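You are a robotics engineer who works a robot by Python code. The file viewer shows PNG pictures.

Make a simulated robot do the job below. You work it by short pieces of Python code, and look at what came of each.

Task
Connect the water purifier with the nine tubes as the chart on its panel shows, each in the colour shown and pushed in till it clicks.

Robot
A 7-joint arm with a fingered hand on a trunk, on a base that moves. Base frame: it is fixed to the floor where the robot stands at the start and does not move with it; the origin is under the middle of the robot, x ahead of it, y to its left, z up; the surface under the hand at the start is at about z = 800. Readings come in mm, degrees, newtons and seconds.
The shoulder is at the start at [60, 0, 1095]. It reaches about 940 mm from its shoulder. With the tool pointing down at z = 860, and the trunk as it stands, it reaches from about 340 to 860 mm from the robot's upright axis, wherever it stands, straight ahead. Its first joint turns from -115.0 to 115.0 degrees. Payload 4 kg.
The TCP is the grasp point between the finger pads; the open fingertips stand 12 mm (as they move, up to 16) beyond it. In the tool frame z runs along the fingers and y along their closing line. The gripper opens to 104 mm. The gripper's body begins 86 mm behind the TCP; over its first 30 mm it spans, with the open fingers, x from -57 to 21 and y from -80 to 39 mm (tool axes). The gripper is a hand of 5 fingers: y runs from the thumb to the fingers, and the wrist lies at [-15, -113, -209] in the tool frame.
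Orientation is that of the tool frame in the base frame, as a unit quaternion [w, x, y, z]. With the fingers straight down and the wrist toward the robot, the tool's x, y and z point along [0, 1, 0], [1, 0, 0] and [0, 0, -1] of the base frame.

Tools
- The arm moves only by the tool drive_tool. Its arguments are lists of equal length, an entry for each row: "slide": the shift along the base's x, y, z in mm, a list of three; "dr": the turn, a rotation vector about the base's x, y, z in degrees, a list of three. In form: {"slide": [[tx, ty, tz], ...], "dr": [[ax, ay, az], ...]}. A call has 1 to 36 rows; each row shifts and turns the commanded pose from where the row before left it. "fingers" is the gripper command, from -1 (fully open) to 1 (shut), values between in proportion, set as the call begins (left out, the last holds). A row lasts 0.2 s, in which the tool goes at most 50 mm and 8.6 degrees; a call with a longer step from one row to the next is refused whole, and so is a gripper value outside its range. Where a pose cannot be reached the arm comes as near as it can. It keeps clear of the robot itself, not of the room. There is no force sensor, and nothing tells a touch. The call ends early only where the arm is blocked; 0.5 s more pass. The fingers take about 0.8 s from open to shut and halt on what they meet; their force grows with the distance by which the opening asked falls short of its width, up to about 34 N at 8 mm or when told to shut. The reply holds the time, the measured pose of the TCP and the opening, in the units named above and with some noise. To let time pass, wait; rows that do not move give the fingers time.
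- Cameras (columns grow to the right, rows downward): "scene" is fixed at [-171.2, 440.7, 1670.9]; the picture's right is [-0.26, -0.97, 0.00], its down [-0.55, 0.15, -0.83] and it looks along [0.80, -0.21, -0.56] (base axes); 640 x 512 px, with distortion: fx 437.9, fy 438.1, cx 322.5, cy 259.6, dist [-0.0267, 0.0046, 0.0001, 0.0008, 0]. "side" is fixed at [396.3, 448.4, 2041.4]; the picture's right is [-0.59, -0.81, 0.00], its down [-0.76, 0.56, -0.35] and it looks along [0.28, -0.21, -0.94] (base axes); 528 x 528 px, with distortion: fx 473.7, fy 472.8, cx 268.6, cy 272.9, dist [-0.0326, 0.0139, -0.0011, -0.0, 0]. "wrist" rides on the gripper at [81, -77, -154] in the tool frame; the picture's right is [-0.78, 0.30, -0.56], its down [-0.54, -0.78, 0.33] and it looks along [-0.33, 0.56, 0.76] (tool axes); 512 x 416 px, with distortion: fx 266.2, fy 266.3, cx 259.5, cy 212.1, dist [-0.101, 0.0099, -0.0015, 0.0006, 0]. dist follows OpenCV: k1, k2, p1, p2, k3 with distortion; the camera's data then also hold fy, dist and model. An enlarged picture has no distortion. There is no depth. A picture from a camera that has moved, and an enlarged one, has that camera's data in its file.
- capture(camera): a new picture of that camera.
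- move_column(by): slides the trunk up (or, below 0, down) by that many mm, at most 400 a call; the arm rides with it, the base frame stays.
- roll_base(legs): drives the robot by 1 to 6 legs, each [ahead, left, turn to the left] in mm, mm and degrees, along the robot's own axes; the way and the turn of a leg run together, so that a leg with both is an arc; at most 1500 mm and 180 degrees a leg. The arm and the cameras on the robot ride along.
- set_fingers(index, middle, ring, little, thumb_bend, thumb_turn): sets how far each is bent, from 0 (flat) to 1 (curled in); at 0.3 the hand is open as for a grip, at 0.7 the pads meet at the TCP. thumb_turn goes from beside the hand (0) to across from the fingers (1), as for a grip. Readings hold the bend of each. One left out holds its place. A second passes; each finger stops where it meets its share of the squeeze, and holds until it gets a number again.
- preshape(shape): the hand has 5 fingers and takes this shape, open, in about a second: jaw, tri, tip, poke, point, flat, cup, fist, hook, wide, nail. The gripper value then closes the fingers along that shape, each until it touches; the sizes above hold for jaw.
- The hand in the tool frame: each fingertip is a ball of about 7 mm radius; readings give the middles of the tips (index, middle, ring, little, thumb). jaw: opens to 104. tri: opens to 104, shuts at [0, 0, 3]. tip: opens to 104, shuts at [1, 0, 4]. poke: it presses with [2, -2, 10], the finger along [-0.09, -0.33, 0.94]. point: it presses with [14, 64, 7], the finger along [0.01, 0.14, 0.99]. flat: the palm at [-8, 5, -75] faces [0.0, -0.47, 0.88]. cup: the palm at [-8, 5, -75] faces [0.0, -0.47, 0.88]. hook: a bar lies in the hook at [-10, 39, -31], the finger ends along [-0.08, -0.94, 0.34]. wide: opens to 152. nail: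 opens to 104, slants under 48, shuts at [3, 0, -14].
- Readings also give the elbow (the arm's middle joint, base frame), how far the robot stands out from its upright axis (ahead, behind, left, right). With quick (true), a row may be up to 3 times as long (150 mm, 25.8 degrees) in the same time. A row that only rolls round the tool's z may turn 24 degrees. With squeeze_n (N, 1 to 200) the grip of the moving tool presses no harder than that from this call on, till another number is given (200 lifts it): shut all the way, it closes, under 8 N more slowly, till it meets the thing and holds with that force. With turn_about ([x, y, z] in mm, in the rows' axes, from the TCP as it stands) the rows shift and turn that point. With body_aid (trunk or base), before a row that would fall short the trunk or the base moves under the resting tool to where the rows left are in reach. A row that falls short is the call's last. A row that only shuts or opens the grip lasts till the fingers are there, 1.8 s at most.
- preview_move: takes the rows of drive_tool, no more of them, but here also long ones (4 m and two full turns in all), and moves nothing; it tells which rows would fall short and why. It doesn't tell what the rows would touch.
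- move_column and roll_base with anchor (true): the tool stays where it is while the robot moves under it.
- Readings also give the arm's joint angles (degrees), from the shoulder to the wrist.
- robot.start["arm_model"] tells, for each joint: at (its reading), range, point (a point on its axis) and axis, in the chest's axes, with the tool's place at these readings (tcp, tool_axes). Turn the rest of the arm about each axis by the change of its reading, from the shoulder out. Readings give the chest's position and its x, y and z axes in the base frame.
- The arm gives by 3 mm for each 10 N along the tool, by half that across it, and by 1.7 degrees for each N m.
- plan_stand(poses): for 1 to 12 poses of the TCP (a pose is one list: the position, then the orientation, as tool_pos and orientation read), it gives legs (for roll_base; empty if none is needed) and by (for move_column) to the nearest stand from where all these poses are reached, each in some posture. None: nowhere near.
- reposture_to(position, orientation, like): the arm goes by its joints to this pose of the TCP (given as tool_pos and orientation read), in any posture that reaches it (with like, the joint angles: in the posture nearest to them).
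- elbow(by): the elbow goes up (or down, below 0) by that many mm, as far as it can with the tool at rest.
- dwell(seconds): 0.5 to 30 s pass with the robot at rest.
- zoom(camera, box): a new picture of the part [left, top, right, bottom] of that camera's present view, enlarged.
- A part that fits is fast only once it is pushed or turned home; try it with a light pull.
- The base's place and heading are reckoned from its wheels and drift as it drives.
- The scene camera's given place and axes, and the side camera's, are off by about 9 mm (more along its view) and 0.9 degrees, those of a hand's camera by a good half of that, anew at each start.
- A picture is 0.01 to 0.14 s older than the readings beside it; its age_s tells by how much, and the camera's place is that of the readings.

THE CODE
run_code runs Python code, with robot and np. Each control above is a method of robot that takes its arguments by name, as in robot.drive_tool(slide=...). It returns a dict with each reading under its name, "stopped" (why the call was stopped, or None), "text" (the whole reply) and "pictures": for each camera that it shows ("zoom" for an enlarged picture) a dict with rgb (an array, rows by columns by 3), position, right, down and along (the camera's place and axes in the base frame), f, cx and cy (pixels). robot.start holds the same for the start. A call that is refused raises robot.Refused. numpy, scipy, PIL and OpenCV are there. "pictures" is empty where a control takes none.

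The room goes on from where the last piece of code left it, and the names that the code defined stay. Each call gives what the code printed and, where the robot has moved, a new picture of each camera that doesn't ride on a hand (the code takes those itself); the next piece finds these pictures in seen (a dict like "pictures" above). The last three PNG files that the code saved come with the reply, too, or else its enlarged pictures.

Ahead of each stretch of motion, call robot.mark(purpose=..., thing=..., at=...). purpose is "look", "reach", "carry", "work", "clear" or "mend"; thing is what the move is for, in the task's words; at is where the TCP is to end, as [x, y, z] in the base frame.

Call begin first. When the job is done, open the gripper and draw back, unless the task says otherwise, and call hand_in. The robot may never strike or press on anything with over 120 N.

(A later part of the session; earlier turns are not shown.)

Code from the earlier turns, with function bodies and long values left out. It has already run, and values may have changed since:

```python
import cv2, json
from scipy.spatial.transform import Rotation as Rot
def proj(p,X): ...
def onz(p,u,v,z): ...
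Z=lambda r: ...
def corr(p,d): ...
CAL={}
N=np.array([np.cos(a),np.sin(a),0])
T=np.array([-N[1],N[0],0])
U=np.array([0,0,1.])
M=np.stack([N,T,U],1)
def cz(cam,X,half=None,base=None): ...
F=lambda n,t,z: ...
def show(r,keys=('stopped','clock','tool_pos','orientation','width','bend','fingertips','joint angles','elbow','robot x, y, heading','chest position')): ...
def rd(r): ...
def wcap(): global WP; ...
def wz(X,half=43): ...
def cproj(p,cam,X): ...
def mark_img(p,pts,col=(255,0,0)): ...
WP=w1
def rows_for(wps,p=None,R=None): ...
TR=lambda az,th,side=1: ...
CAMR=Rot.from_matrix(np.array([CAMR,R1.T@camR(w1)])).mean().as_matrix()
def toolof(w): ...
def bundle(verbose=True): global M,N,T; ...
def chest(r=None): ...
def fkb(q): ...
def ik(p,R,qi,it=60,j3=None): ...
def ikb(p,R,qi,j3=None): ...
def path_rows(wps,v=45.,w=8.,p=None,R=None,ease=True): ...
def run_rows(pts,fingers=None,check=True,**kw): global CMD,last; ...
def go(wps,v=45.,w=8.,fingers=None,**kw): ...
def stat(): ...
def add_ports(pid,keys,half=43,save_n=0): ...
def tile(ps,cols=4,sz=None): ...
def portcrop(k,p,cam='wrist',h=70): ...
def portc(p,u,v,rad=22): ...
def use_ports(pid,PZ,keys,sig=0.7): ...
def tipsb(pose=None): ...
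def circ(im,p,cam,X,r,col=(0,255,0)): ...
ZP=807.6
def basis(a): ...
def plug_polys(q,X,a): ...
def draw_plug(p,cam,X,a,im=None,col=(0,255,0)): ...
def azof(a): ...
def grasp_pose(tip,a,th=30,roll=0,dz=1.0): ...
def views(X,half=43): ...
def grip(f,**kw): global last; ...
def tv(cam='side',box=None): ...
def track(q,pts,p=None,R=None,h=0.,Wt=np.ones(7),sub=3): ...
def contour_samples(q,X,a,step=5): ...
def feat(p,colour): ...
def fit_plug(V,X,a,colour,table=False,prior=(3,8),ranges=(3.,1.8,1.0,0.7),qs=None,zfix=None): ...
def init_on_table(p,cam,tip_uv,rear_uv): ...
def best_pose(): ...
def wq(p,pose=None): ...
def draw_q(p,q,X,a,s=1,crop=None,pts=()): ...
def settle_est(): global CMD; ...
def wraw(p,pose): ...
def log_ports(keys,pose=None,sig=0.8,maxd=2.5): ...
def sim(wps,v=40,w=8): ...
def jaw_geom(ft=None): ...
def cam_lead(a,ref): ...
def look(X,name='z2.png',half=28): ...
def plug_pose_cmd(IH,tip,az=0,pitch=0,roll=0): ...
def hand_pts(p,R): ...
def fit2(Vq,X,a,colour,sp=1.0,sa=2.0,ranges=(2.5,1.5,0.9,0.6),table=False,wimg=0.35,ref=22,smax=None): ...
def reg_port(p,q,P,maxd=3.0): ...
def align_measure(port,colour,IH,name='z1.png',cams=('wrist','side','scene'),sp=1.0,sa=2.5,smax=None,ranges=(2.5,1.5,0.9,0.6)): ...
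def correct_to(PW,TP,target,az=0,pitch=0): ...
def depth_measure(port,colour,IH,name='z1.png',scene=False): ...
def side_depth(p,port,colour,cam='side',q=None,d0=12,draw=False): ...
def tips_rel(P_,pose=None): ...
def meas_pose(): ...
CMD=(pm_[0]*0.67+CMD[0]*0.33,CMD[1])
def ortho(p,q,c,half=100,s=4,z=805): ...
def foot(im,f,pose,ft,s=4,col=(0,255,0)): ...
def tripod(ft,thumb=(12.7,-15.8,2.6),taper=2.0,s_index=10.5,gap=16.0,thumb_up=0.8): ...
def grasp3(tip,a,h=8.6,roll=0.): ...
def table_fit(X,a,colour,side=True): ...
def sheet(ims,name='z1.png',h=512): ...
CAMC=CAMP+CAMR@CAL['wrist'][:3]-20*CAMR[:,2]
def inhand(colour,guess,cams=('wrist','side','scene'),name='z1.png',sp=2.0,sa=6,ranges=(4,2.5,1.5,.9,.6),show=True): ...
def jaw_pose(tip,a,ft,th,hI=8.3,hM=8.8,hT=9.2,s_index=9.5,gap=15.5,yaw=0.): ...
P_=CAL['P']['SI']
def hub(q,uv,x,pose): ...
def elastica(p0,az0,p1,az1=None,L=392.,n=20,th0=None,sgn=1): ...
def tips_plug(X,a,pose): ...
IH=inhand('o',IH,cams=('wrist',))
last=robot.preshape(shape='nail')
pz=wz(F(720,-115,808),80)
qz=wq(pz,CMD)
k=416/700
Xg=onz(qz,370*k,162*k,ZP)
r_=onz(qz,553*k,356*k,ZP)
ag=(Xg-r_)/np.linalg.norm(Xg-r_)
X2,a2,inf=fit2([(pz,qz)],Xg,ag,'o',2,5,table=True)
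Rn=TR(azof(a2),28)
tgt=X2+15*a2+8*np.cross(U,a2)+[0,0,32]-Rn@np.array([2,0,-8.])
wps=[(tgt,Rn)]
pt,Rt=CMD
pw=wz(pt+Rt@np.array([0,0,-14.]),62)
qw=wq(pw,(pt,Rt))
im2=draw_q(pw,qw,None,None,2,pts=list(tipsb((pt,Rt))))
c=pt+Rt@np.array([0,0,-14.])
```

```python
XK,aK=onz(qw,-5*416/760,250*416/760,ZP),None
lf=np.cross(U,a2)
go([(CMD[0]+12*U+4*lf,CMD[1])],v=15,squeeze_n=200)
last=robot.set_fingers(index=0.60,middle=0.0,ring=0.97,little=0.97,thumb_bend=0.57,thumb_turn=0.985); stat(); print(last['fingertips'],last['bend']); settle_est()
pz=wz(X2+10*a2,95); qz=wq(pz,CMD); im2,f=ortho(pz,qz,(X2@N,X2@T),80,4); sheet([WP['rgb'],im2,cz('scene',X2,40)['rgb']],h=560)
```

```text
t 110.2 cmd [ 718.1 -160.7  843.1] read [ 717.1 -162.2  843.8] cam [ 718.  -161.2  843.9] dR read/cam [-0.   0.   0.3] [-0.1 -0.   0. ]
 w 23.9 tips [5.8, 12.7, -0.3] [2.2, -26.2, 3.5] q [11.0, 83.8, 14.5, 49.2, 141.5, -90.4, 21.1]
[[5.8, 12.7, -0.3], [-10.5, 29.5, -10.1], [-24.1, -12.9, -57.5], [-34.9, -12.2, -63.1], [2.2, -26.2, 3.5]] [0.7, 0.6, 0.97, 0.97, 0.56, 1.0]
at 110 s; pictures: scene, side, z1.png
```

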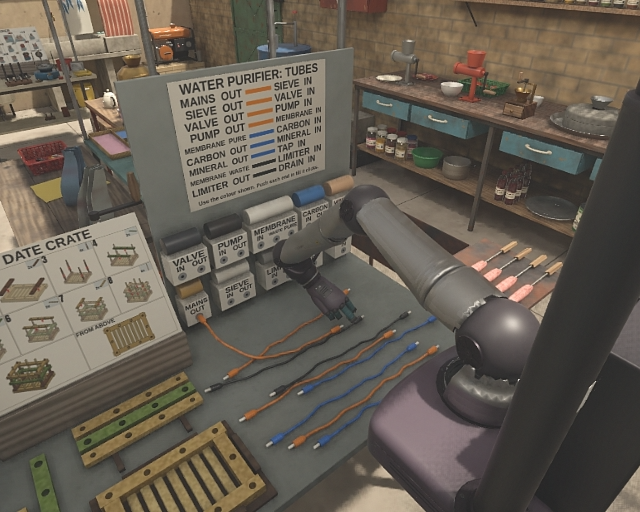

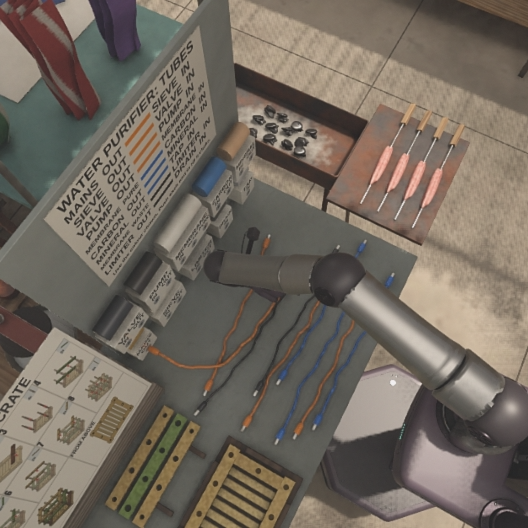

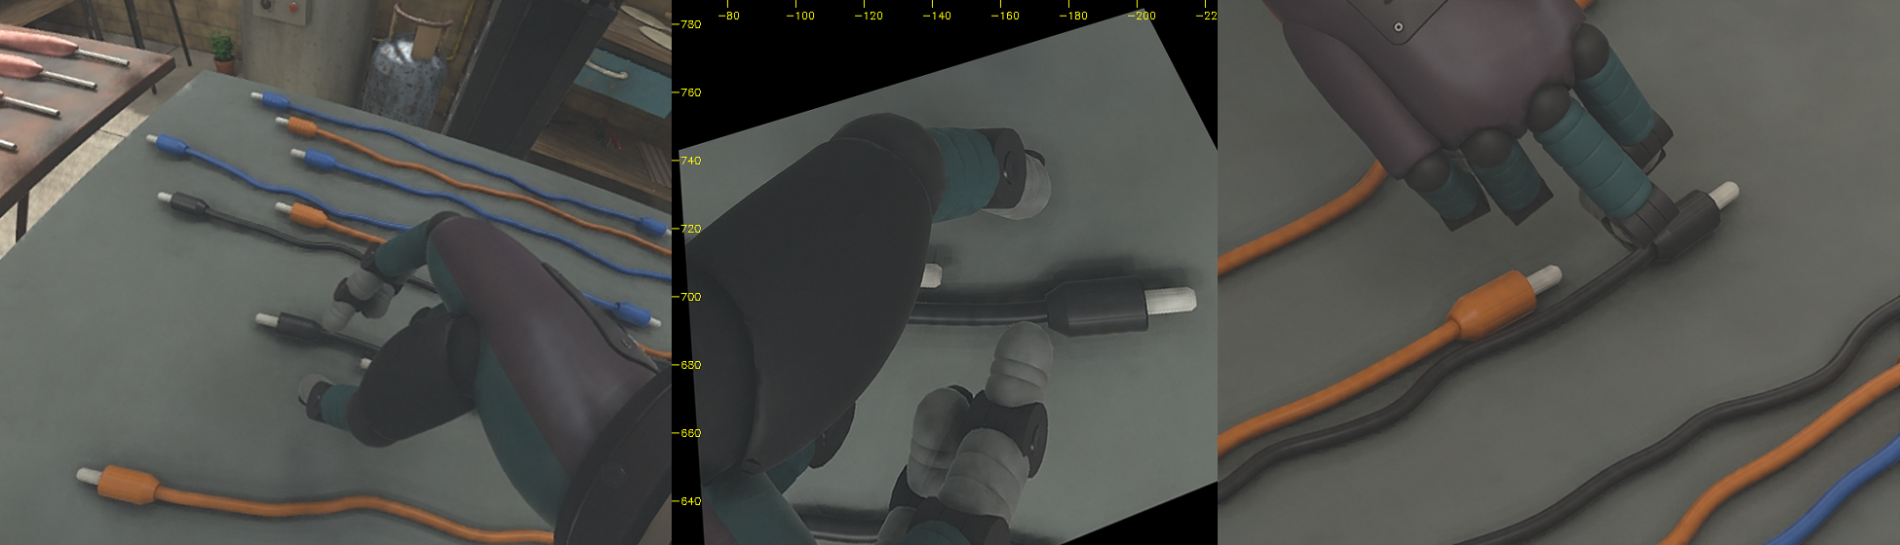

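```python
last=robot.set_fingers(index=0.60); print(last['fingertips'],last['bend'])
FTn=np.array(last['fingertips']); IC=np.array([6.0,11.5,4.2]); TC_=np.array([FTn[4][0],-12.5,3.0])
def pinch_pose(tip,a,th=28,hI=8.5,hT=9.0,s_index=8.5,lat=0.):
    best=None
    for roll in np.arange(-10,12,.1):
        R=Rot.from_rotvec(np.radians(roll)*a).as_matrix()@TR(azof(a),th); e=abs((R@(TC_-IC))[2]-(hT-hI))
        if best is None or e<best[0]: best=(e,roll,R)
    R=best[2]; lf=np.cross(U,a)
    Iw=np.array([tip[0],tip[1],800+hI])-a*(15.1+s_index)-lf*(11.5-lat)
    return Iw-R@IC,R
gp,gR=pinch_pose(X2,a2); tips_plug(X2,a2,(gp,gR)); GB=gR.T@np.stack([a2,np.cross(U,a2),U],1); print(GB*100)
```

```text
[[5.7, 20.8, 4.2], [-11.4, 83.6, -7.7], [-24.1, -12.9, -57.5], [-34.9, -12.2, -63.1], [2.2, -27.1, 2.5]] [0.6, 0.16, 0.97, 0.97, 0.51, 0.99]
index [-23.9 -20.8   0.3] middle [-44.6 -83.6  -0.4] thumb [-27.8  27.1   2.6]
[[ 88.3  -2.4  46.9]
 [ -0.  -99.9  -5.1]
 [ 47.    4.5 -88.2]]
at 112 s; pictures: scene, side
```

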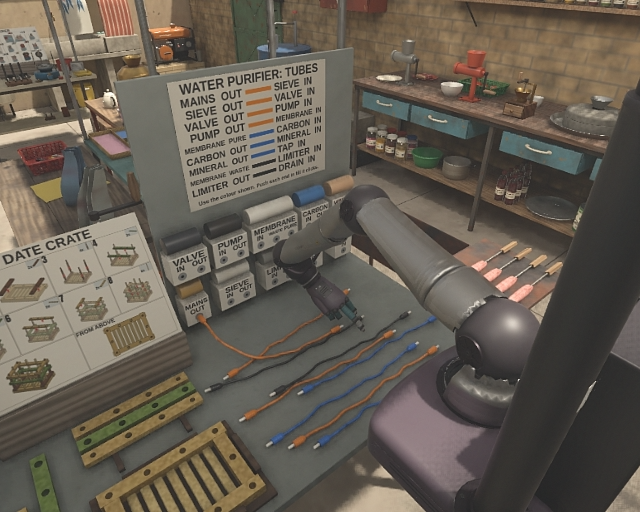

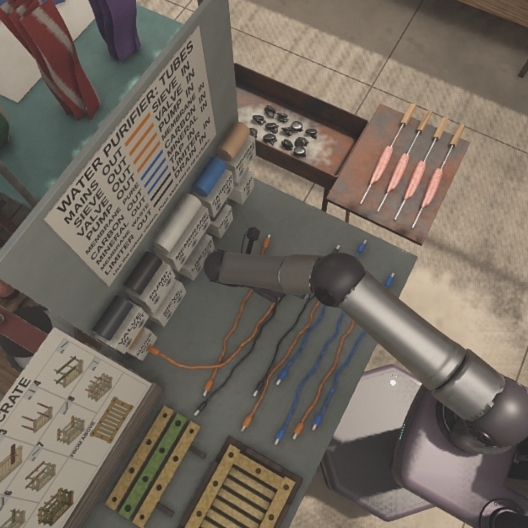

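```python
last=robot.set_fingers(middle=0.0,thumb_bend=0.59); print(last['clock'],last['fingertips'],last['bend'])
FTn=np.array(last['fingertips']); TC_=np.array([FTn[4][0],-12.5,3.0]); gp,gR=pinch_pose(X2,a2); tips_plug(X2,a2,(gp,gR))
```

```text
112.8 [[5.7, 20.8, 4.2], [-10.8, 105.1, -18.9], [-24.1, -12.9, -57.5], [-34.9, -12.2, -63.1], [2.3, -22.9, 2.7]] [0.6, 0.01, 0.97, 0.97, 0.5, 0.99]
index [-23.9 -20.8   0.3] middle [ -49.3 -105.6    8.8] thumb [-27.6  22.9   2.2]
at 113 s; pictures: scene, side
```

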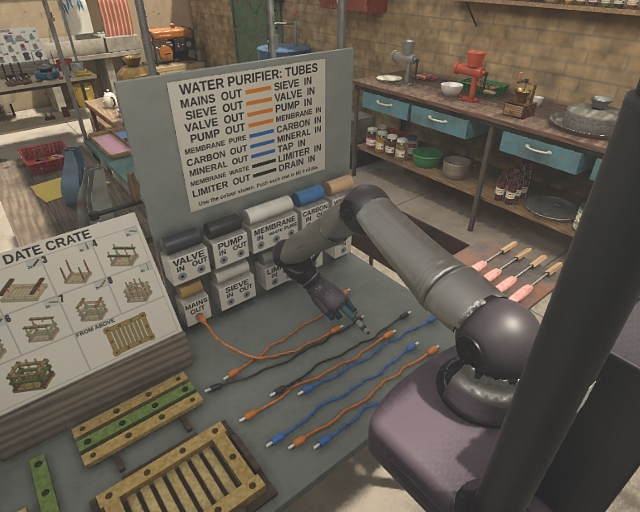

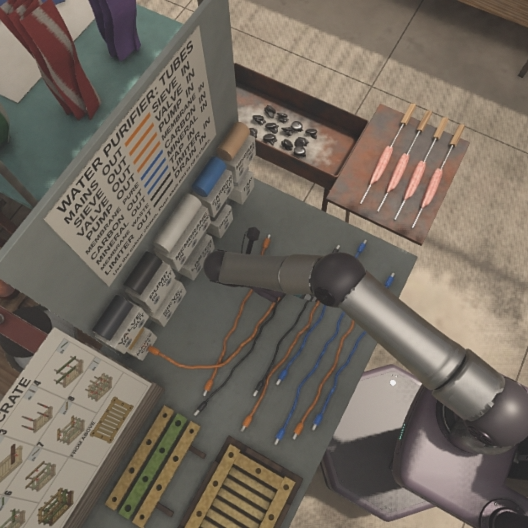

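```python
lf=np.cross(U,a2)
go([(gp+38*a2+25*lf+14*U,gR),(gp+38*a2+25*lf+1.2*U,gR)],v=18)
run_rows([(gp+d*a2+l*lf+h*U,gR) for d,l,h in ((38,12,1.2),(38,0,1.2),(38,-13,1.2),(34,-3,2),(22,2,2),(9,2,1.5),(0,1,0.5),(0,0,-0.5))]); stat(); print(last['fingertips'])
pm_=meas_pose(); pw=wz(X2-22*a2,55); qw=wq(pw,pm_); Xb,ab,inf=fit2([(pw,qw)],X2,a2,'o',3,4,table=True,ranges=(5,3,1.5,.8)); print(Xb@M,azof(ab),inf)
tips_plug(Xb,ab,pm_); sheet([draw_q(pw,qw,Xb,ab),cz('scene',X2-25*a2,30)['rgb']],h=600)
```

```text
t 116.5 cmd [ 707.7 -112.9  809.5] read [ 707.4 -114.1  811.1] cam [ 707.7 -113.3  811.2] dR read/cam [-0.2  0.  -0.2] [-0.1 -0.1 -0.3]
 w 28.2 tips [7.5, 20.4, 3.2] [3.3, -23.2, 2.7] q [8.0, 85.3, 16.8, 52.9, 141.4, -85.5, 29.1]
[[7.5, 20.4, 3.2], [-11.8, 105.9, -18.4], [-24.1, -12.9, -57.5], [-34.9, -12.2, -63.1], [3.3, -23.2, 2.7]]
[ 705.6 -144.4  807.6] -91.89819772611605 [(132, 132)]
index [-22.6 -19.4   3.2] middle [ -49.4 -105.4    8.9] thumb [-26.7  24.2   3.8]
at 116 s; pictures: scene, side, z1.png
```

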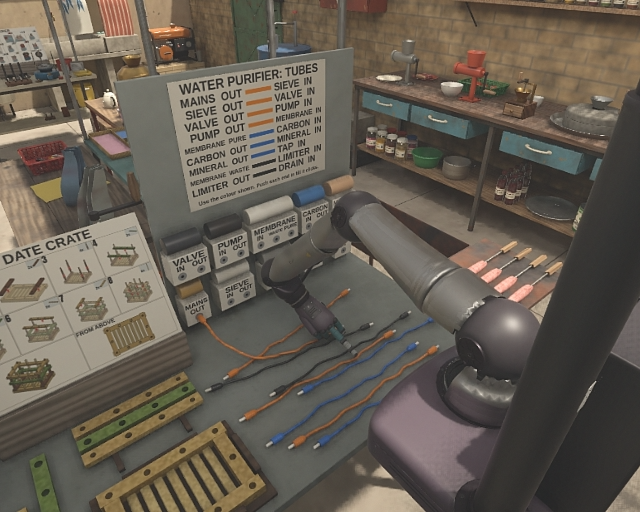

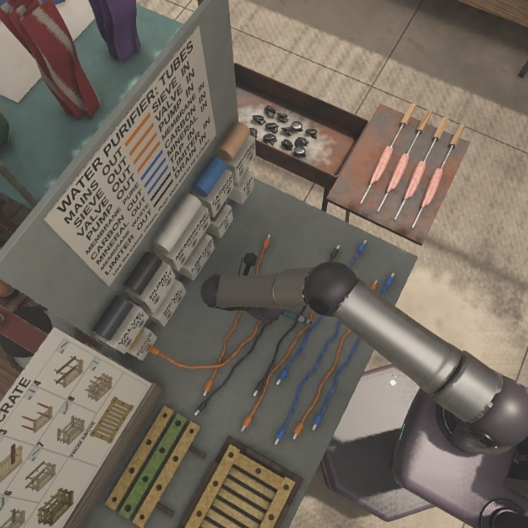

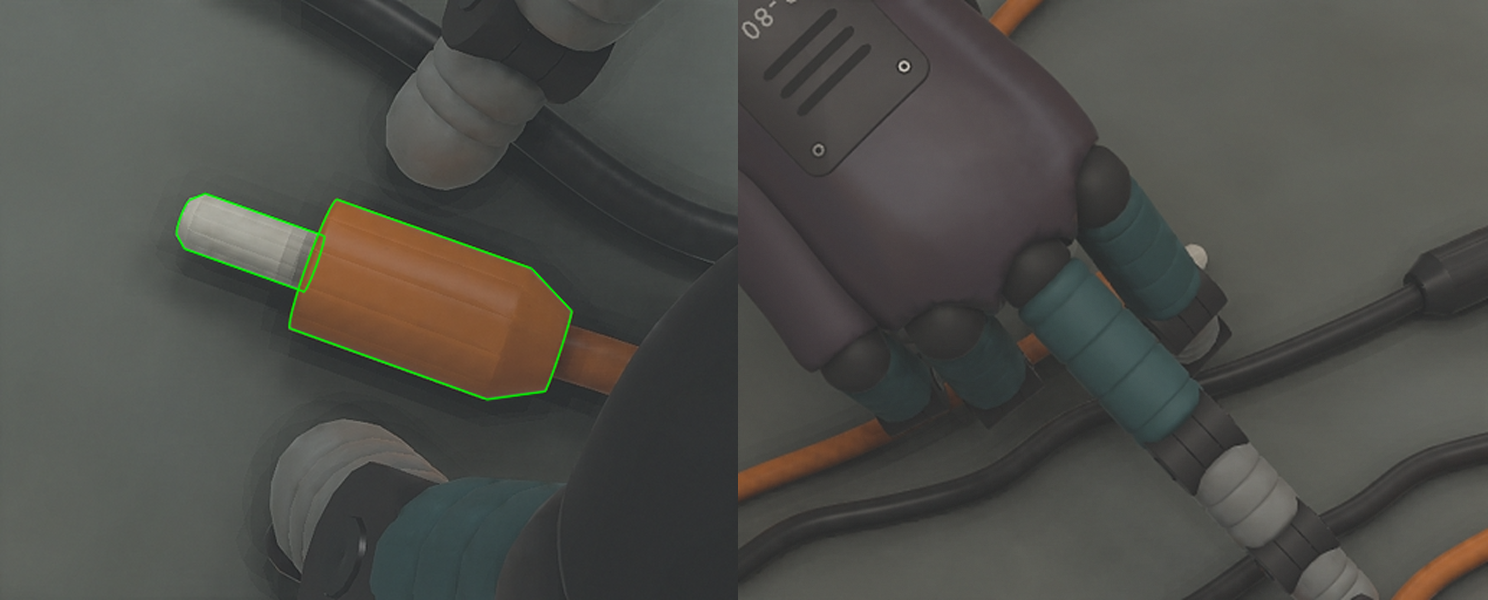

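```python
last=robot.set_fingers(index=0.76,thumb_bend=0.76); stat(); print(last['fingertips']); tips_plug(Xb,ab,meas_pose())
robot.mark(purpose='carry',thing='orange tube, second end to SIEVE IN',at=[float(v) for v in P_-15*N])
go([(CMD[0]+[0,0,17],CMD[1])],v=8); stat(); print(last['fingertips'])
AT=GB[:,0].copy(); ft=np.array(last['fingertips']); g0=((ft[0]+ft[4])/2+AT*25.5-2.5*GB[:,2],AT)
IH=inhand('o',g0,cams=('wrist',))
```

```text
t 117.7 cmd [ 707.7 -112.9  809.5] read [ 706.3 -113.5  812.3] cam [ 708.7 -113.   813.3] dR read/cam [-0.4 -0.2 -0.3] [-0.3 -0.3 -0.4]
 w 7.1 tips [6.3, 2.8, -0.7] [-0.1, -18.4, 5.1] q [8.1, 84.9, 16.8, 53.2, 141.4, -85.5, 29.3]
[[6.3, 2.8, -0.7], [-11.8, 105.9, -18.4], [-24.1, -12.9, -57.5], [-34.9, -12.2, -63.1], [-0.1, -18.4, 5.1]]
index [-26.   -2.1   8.6] middle [ -50.1 -105.5   10.1] thumb [-28.9  19.5   1.7]
t 119.4 cmd [ 707.7 -112.9  826.5] read [ 707.2 -113.9  826.9] cam [ 709.  -111.9  827.5] dR read/cam [-0.2  0.1 -0.3] [-0.1  0.  -0.3]
 w 0.1 tips [5.3, -5.9, -6.0] [2.8, -13.9, 4.0] q [7.8, 83.0, 16.0, 54.8, 142.6, -85.6, 28.8]
[[5.3, -5.9, -6.0], [-11.8, 105.9, -18.4], [-24.1, -12.9, -57.5], [-34.9, -12.2, -63.1], [2.8, -13.9, 4.0]]
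tip [ 716.9 -141.8  827.7] az -91.6 pitch 0.1 | tool tip [25.4 -9.8 13.2] axis [88.3  0.  47. ] cam lead -0.9 [(0, 147)]
   index [-26.7  -4.2   7.3] middle [ -47.7 -116.1    4.5] thumb [-24.3   4.2  -2.3]
at 119 s; pictures: scene, side, z1.png
```

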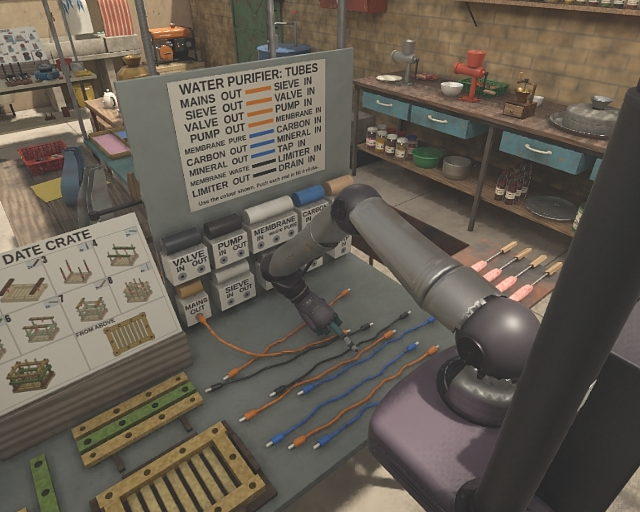

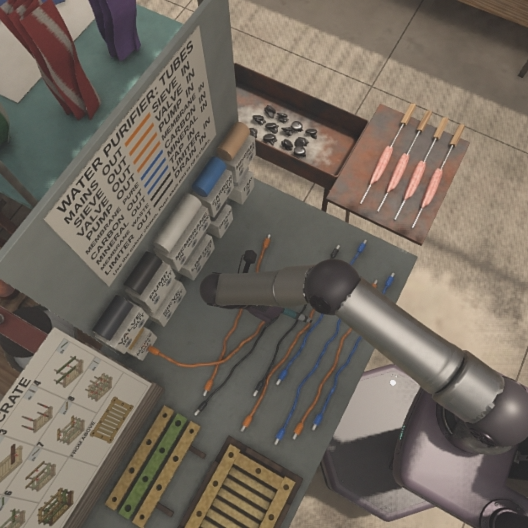

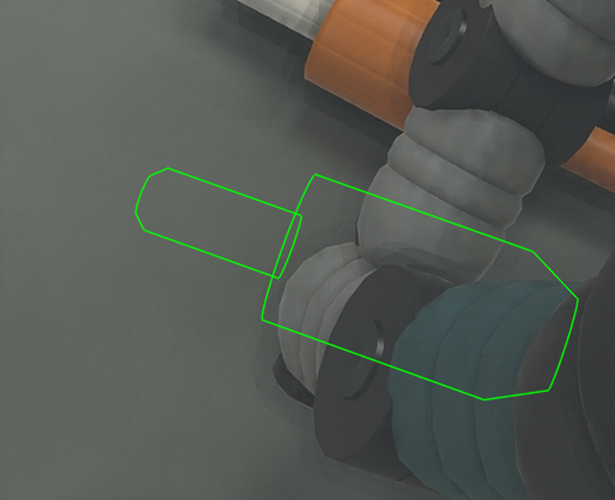

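```python
import inspect
print(last['text'][:2500])
s=robot.capture(camera='scene'); d=robot.capture(camera='side'); w=robot.capture(camera='wrist')
from PIL import Image
ims=[s['pictures']['scene']['rgb'],d['pictures']['side']['rgb'],w['pictures']['wrist']['rgb']]
sheet(ims,'a.png',600)
```

```text
clock: 119.4
tool_pos: [688.6, 197.3, 826.9]
orientation: [0.115, 0.807, -0.537, 0.216]
width: 0.1
shape: fingers
bend: [0.76, 0.0, 0.97, 0.97, 0.69, 1.0]
fingertips: [[5.3, -5.9, -6.0], [-11.8, 105.9, -18.4], [-24.1, -12.9, -57.5], [-34.9, -12.2, -63.1], [2.8, -13.9, 4.0]]
joint angles: [7.8, 83.0, 16.0, 54.8, 142.6, -85.6, 28.8]
elbow: [538.5, 199.1, 1260.4]
joints allow a turn about the tool's z of: [150.0, -360.0]
trunk travel left (down, up): [-795.0, 195.0]
robot x, y, heading: [149.1, 69.6, 24.7]
stands out: [713.0, 276.0, 276.0, 276.0]
chest position: [151.9, 72.8, 1217.0]
chest axes: [[0.9082, 0.4184, -0.0022], [-0.4185, 0.9082, -0.0005], [0.0018, 0.0013, 1.0]]
at 119 s; pictures: a.png
```

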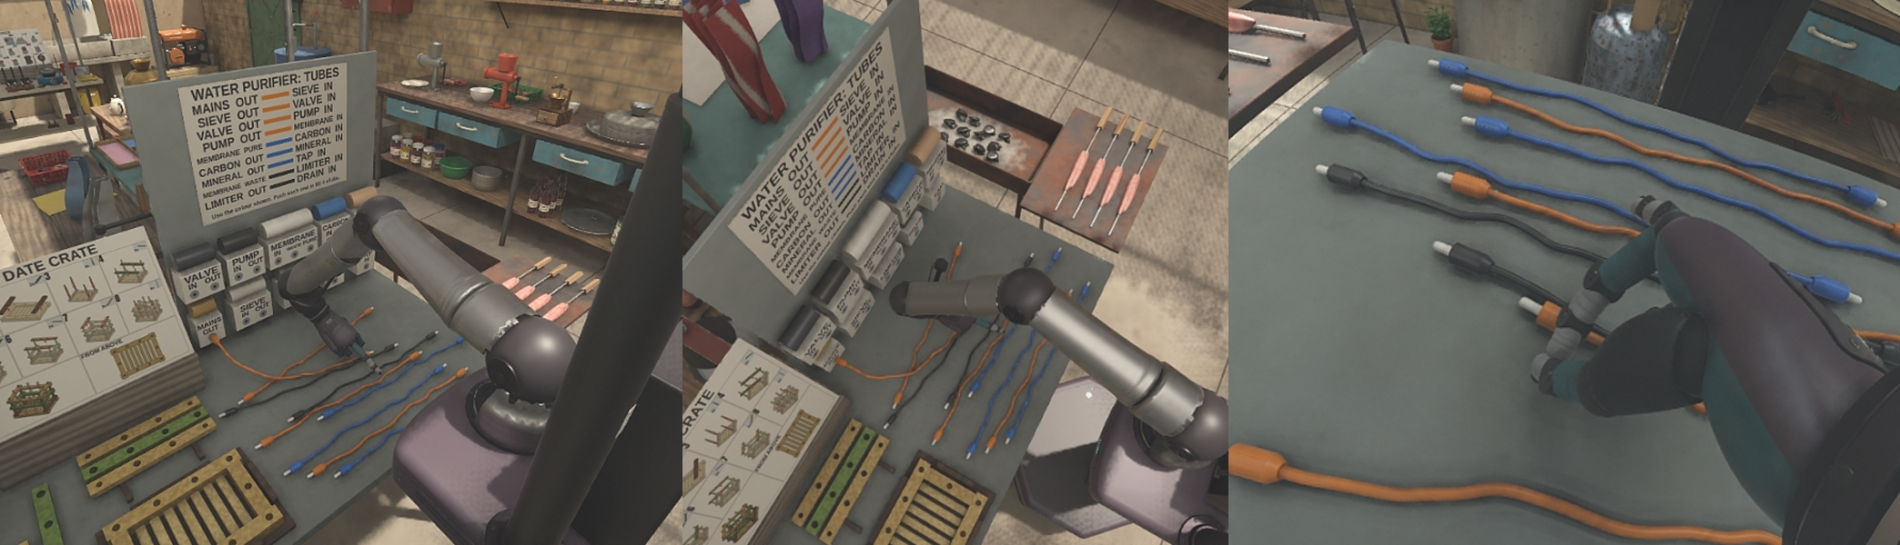

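```python
z1=robot.zoom(camera='wrist',box=[215,205,345,335])
im=z1['pictures']['zoom']['rgb']; print(im.shape)
Image.fromarray(im).resize((1000,1000),Image.LANCZOS).save('a.png')
import types
```

```text
(416, 512, 3)
at 119 s; pictures: a.png
```

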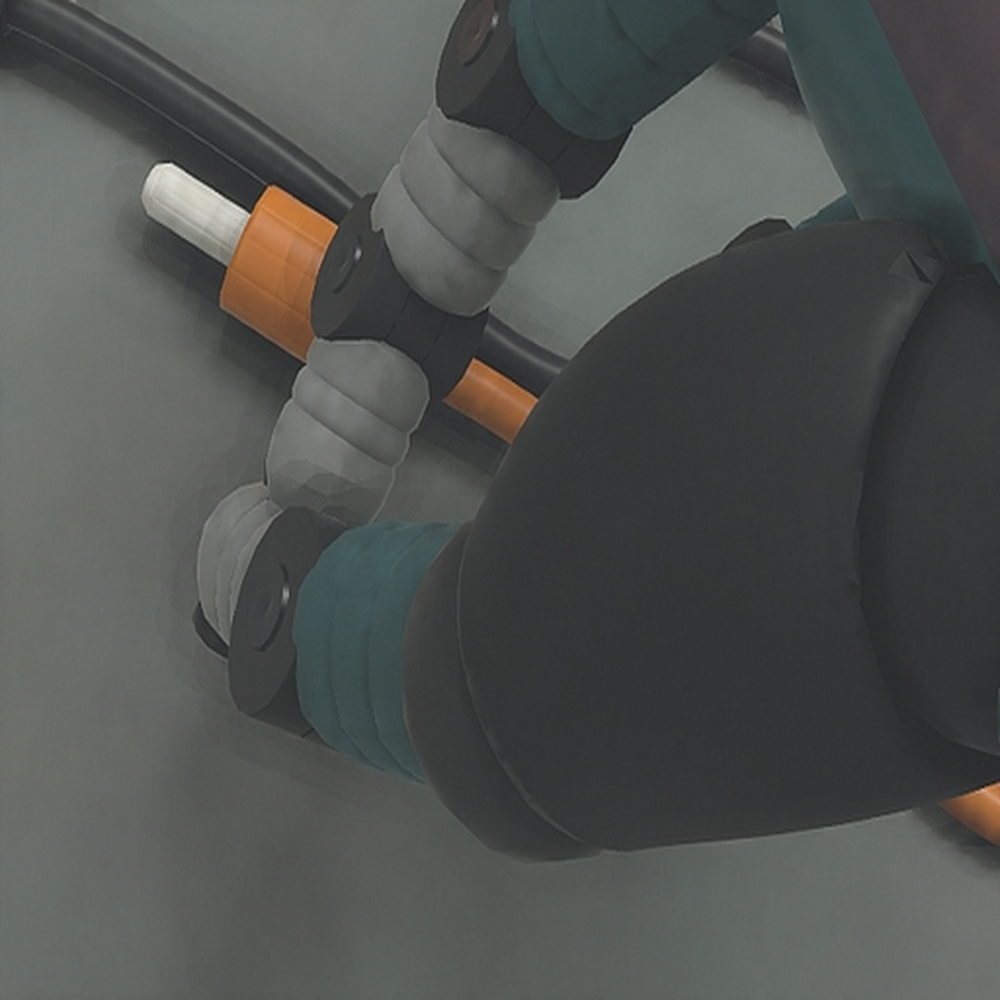

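```python
print(CAMC,CAMR)
p,R=rd(last)
Cc=p+R@CAMC
a1=cz('side',Cc,40); a2_=cz('scene',F(918,60,950),70); a3=cz('scene',F(918,-200,950),70)
sheet([a1['rgb'],a2_['rgb'],a3['rgb']],'a.png',620)
```

```text
[  86.   -85.2 -168.6] [[-0.8 -0.5 -0.3]
 [ 0.3 -0.8  0.6]
 [-0.6  0.3  0.8]]
at 119 s; pictures: a.png
```

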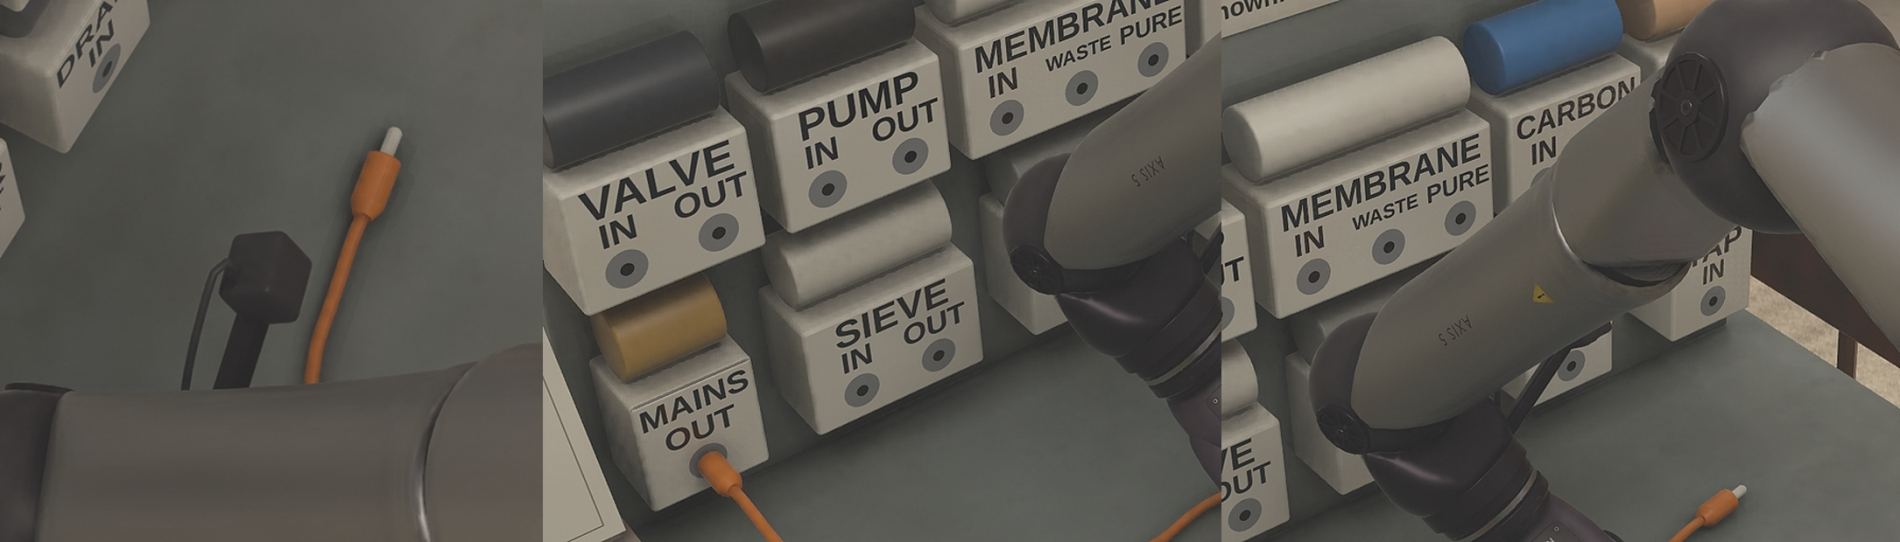

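```python
w=wcap(); pose=best_pose()
im,f=ortho(w,wq(w,pose),(720,-130),160,3)
sd=robot.capture(camera='scene')['pictures']['scene']
ps=cz('scene',F(760,0,805),130); im2,f2=ortho(ps,corr(ps,CAL['scene']),(720,20),240,2)
sheet([im,im2],'a.png',940)
```

```text
at 119 s; pictures: a.png
```

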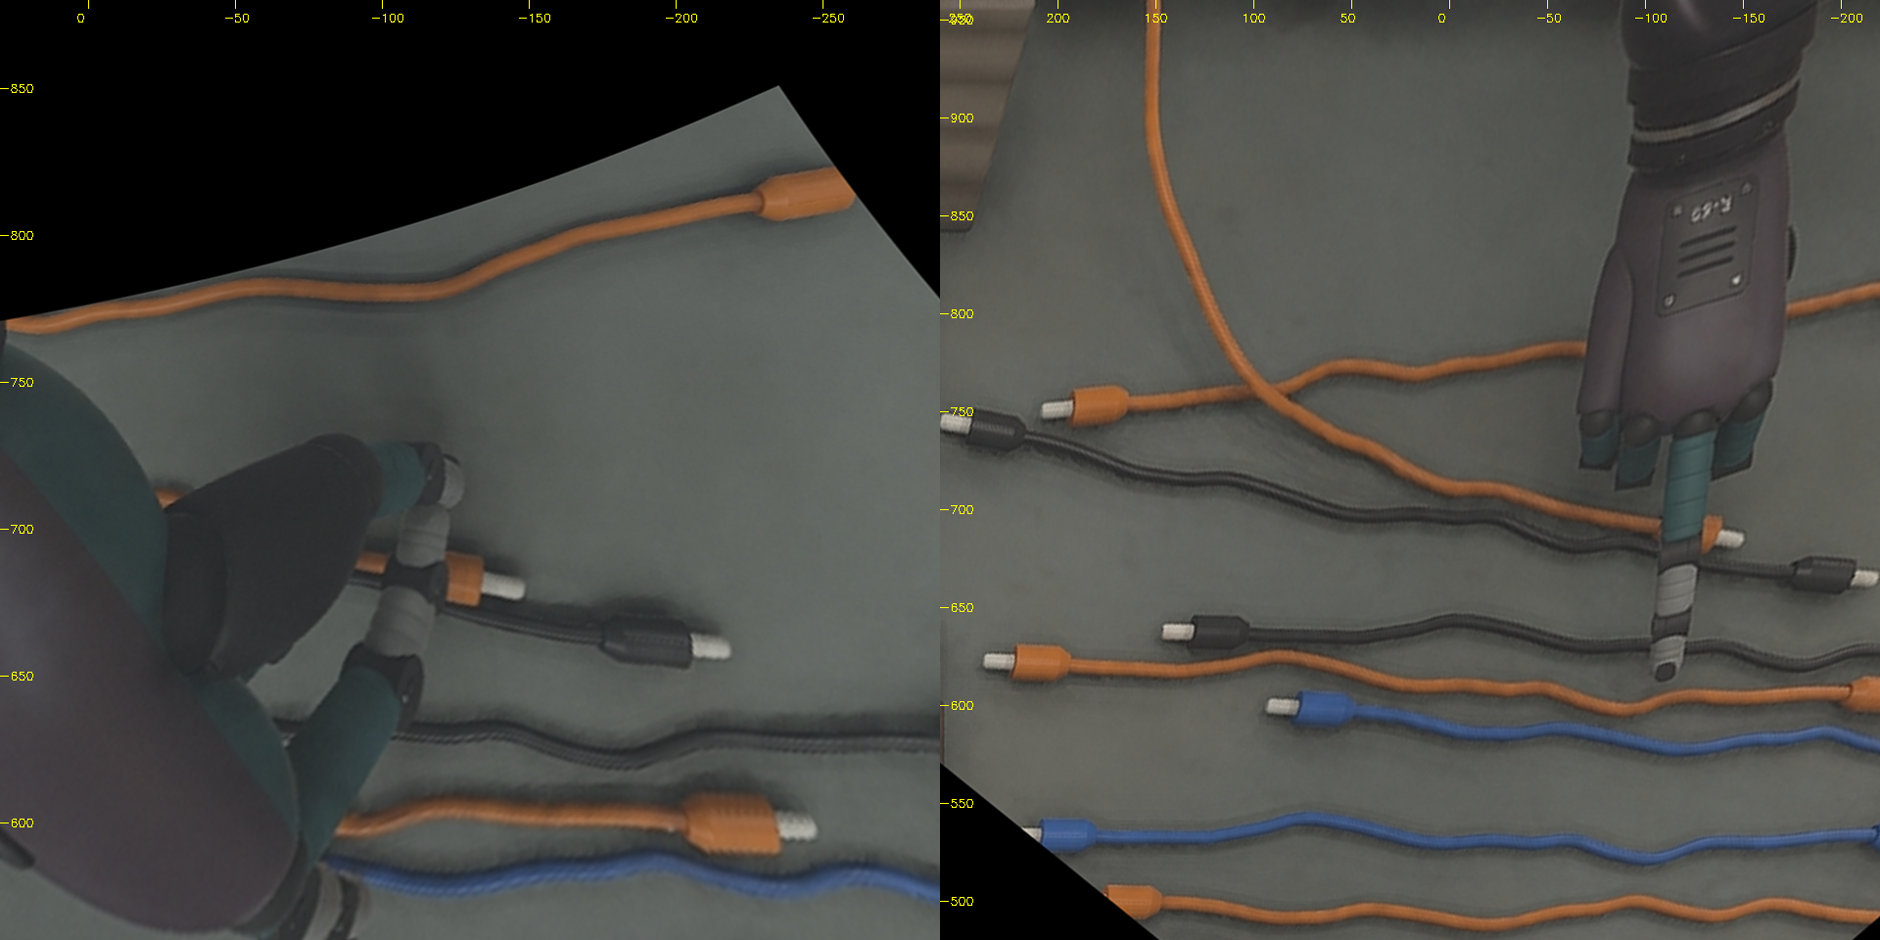

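```python
X,a,img=table_fit(F(680,-149,ZP+.4),M@np.array([np.cos(np.radians(-96)),np.sin(np.radians(-96)),0]),'o')
X2,a2=X,a
robot.mark(purpose='mend',thing='orange tube, free end (separate it from the black tube)',at=list(map(float,F(712,-160,848))))
R0=TR(-92,12)
wp=[(F(710,-130,846),R0)]
sim(wp)
go(wp,v=20,w=6)
last=robot.preshape(shape='nail'); print(last['fingertips'],last['bend'])
go([(F(712,-162,840),R0)],v=10,fingers=0.05); print(last['width'],last['fingertips'],last['bend']); stat()
look(X2-20*a2,'a.png',40)
```

```text
plug [ 681.1 -147.   807.6] az -100.3 [(88, 136)] was [ 680. -149.  808.] -96.0
end q [ 17.  81.  22.  53. 147. -89.  13.] min|J6| 86.0 margin [ 95.  72. 125.  51.  17.  26. 146.] maxstep 5.0
[[0.5, 57.6, 2.3], [-8.5, -2.2, -46.7], [-25.2, -8.0, -55.9], [-35.6, -9.3, -61.8], [0.0, -59.3, 0.8]] [0.3, 0.93, 0.96, 0.96, 0.35, 0.98]
49.5 [[1.0, 31.7, -13.2], [-8.5, -2.2, -46.7], [-24.8, -6.8, -56.2], [-35.6, -9.3, -61.8], [0.5, -32.4, -13.8]] [0.59, 0.93, 0.95, 0.96, 0.38, 1.0]
t 124.2 cmd [ 712. -162.  840.] read [ 712.2 -163.9  841. ] cam [ 713.6 -163.8  839.8] dR read/cam [-0.  -0.1 -0.2] [-0.1 -0.2 -0.1]
 w 49.5 tips [1.0, 31.7, -13.2] [0.5, -32.4, -13.8] q [20.6, 82.4, 24.3, 50.9, 142.2, -89.7, 11.3]
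at 124 s; pictures: scene, side, a.png
```

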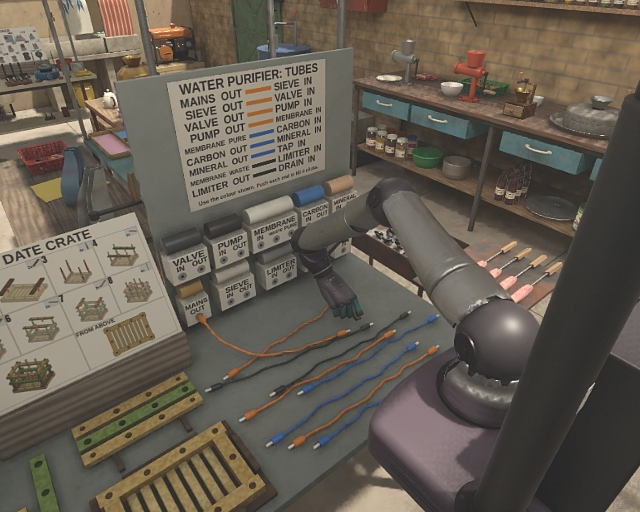

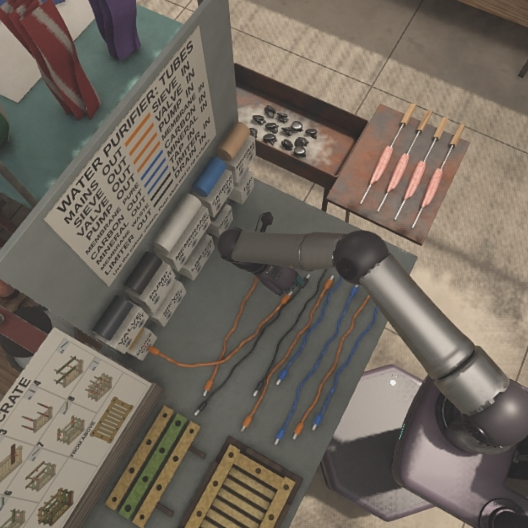

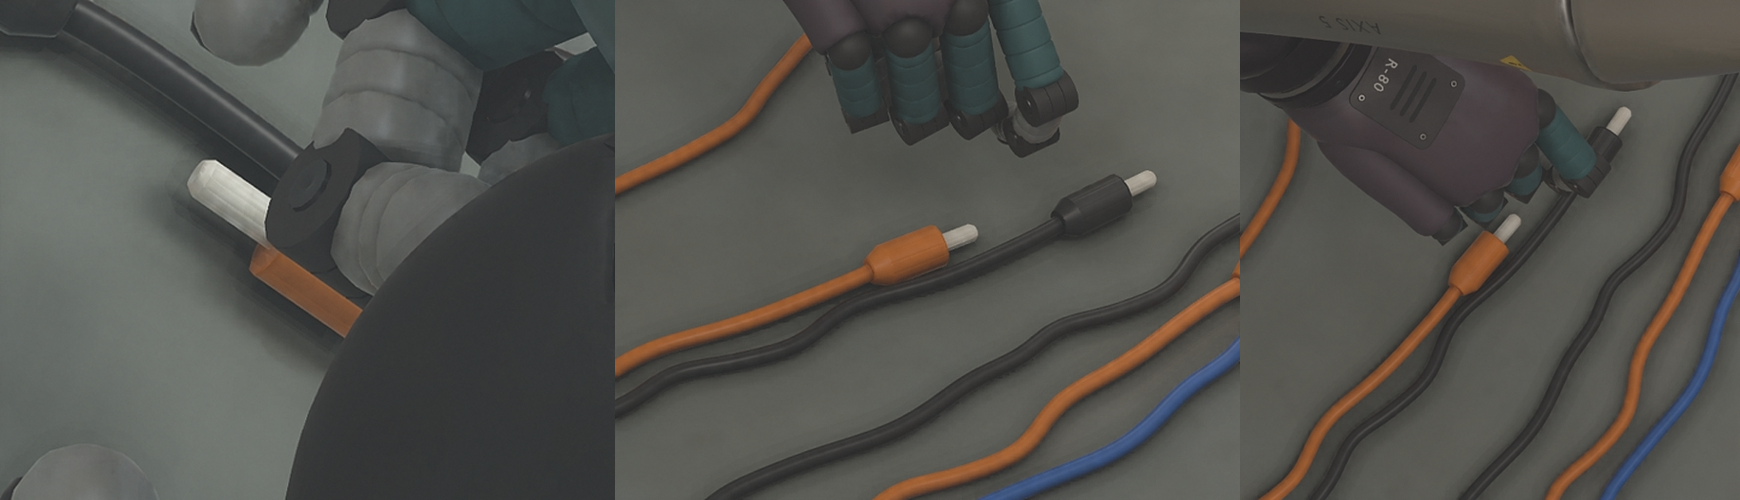

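```python
p,R=best_pose()
a1=wz(p+R@np.array([0,0,-20.]),85); a2z=cz('scene',p+R@np.array([0,10,-25.]),25)
q=wq(a1)
im=a1['rgb'].copy(); im=cv2.resize(im,None,fx=2,fy=2,interpolation=cv2.INTER_CUBIC)
for y in range(-70,71,10):
    for z in range(-60,11,10):
        u,v=proj(q,p+R@np.array([8.,y,z]))*2
        cv2.circle(im,(int(u),int(v)),2,(255,255,0) if (y%20 or z%20) else (255,0,0),-1)
        if y%20==0 and z%20==0: cv2.putText(im,f'{y},{z}',(int(u)+3,int(v)),0,.4,(0,255,255),1)
for k in (0,1,4):
    u,v=proj(q,p+R@np.array(last['fingertips'][k]))*2; cv2.circle(im,(int(u),int(v)),4,(0,255,0),-1)
sheet([im,a2z['rgb']],'a.png',832)
```

```text
at 124 s; pictures: a.png
```

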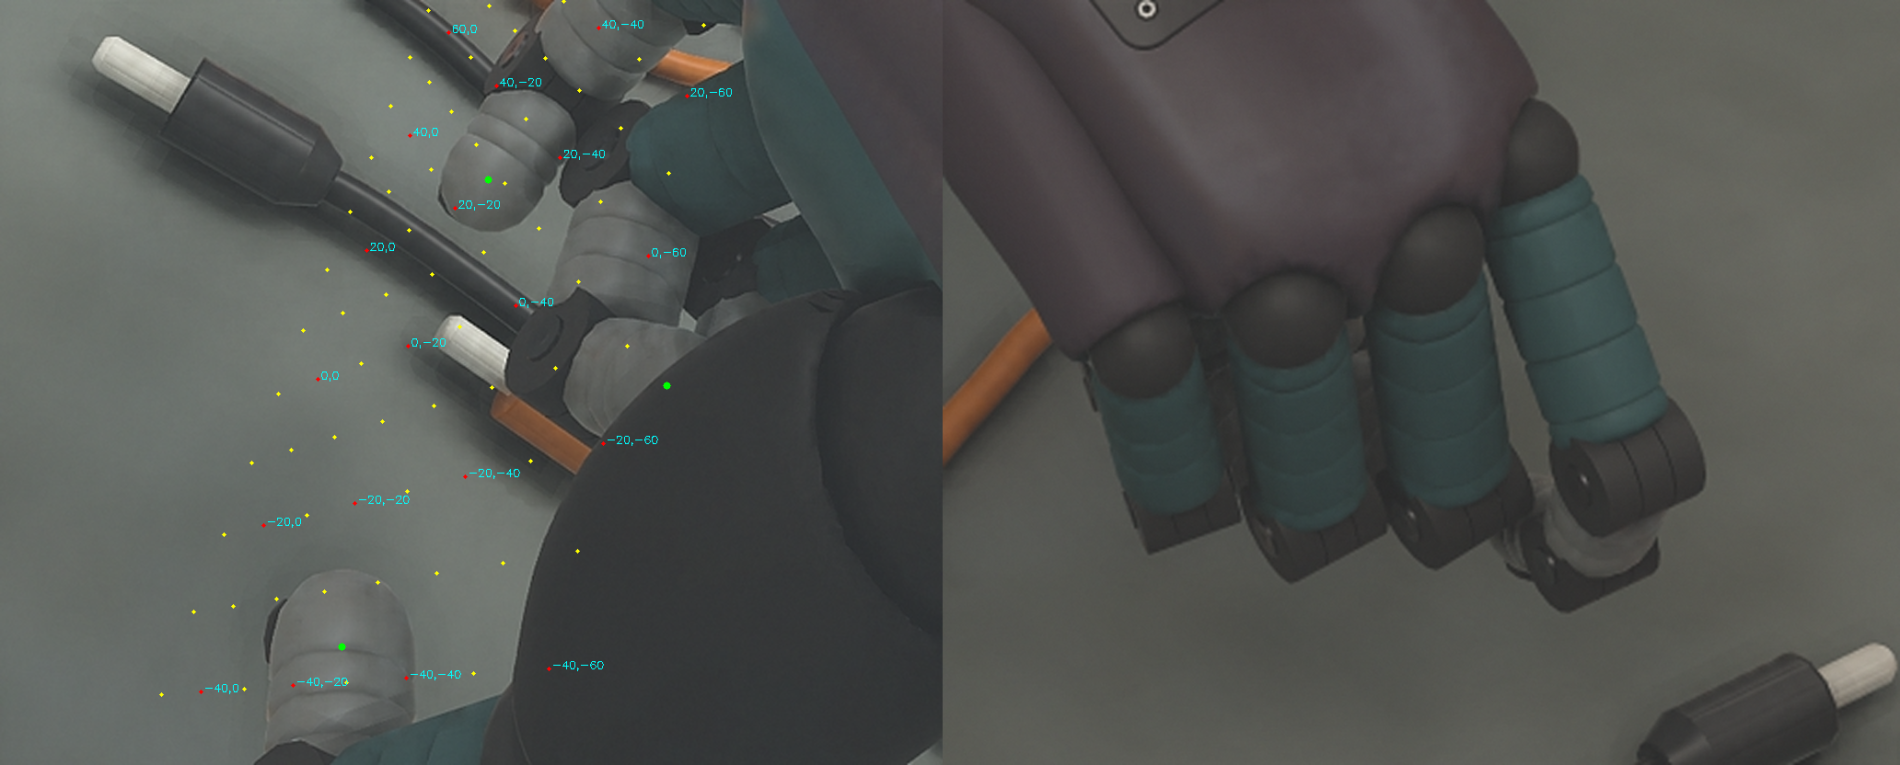

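```python
R1=Rot.from_rotvec(np.radians(-6)*(M@np.array([0,-1.,0]))).as_matrix()@TR(-92,10)
I=np.array([.7,46,4.]); Th=np.array([0,-46,3.])
print('thumb-index height',(R1@(Th-I))[2])
if (R1@(Th-I))[2]<0: R1=Rot.from_rotvec(np.radians(6)*(M@np.array([0,-1.,0]))).as_matrix()@TR(-92,10); print((R1@(Th-I))[2])
go([(F(684,-162,830)-R1@I,R1)],v=8,w=3,fingers=-0.6); print(last['width'],last['fingertips'])
I=np.array(last['fingertips'][0]); print(((CMD[0]+R1@I)@M))
```

```text
thumb-index height -8.755383669295318
10.472433734800674
83.5 [[0.6, 48.1, 4.0], [-8.5, -2.2, -46.7], [-24.8, -6.8, -56.2], [-35.6, -9.3, -61.8], [0.8, -50.0, 3.4]]
[ 681.9 -161.8  829.8]
at 125 s; pictures: scene, side
```

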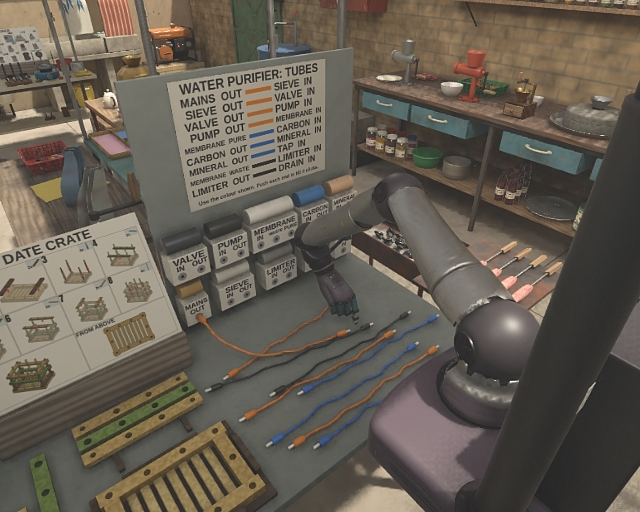

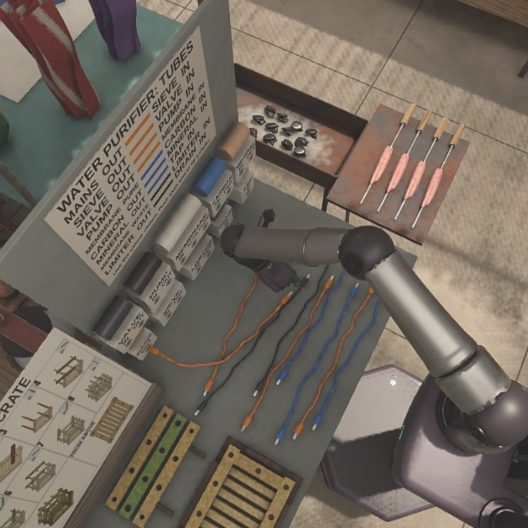

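```python
h=809.0
ip=lambda n,t,z:(F(n,t,z)-R1@I,R1)
go([ip(683,-160,h)],v=9)
go([ip(668,-156,h),ip(667,-140,h),ip(671,-122,h),ip(690,-119,h),ip(714,-119,h)],v=9)
stat()
pose=best_pose(); im,f=ortho(WP,wq(WP,pose),(720,-130),110,4); foot(im,f,pose,np.array(last['fingertips']))
ps=cz('scene',F(730,-80,805),70)
sheet([im,ps['rgb']],'a.png',800)
```

```text
t 129.7 cmd [ 761.5 -119.4  817.8] read [ 763.5 -120.1  818.1] cam [ 763.1 -119.5  816.6] dR read/cam [-0.   0.  -0.2] [ 0.   0.3 -0.3]
 w 83.1 tips [0.6, 48.1, 4.0] [0.8, -50.0, 3.4] q [15.8, 88.2, 27.6, 39.9, 142.1, -89.1, 11.8]
at 130 s; pictures: scene, side, a.png
```

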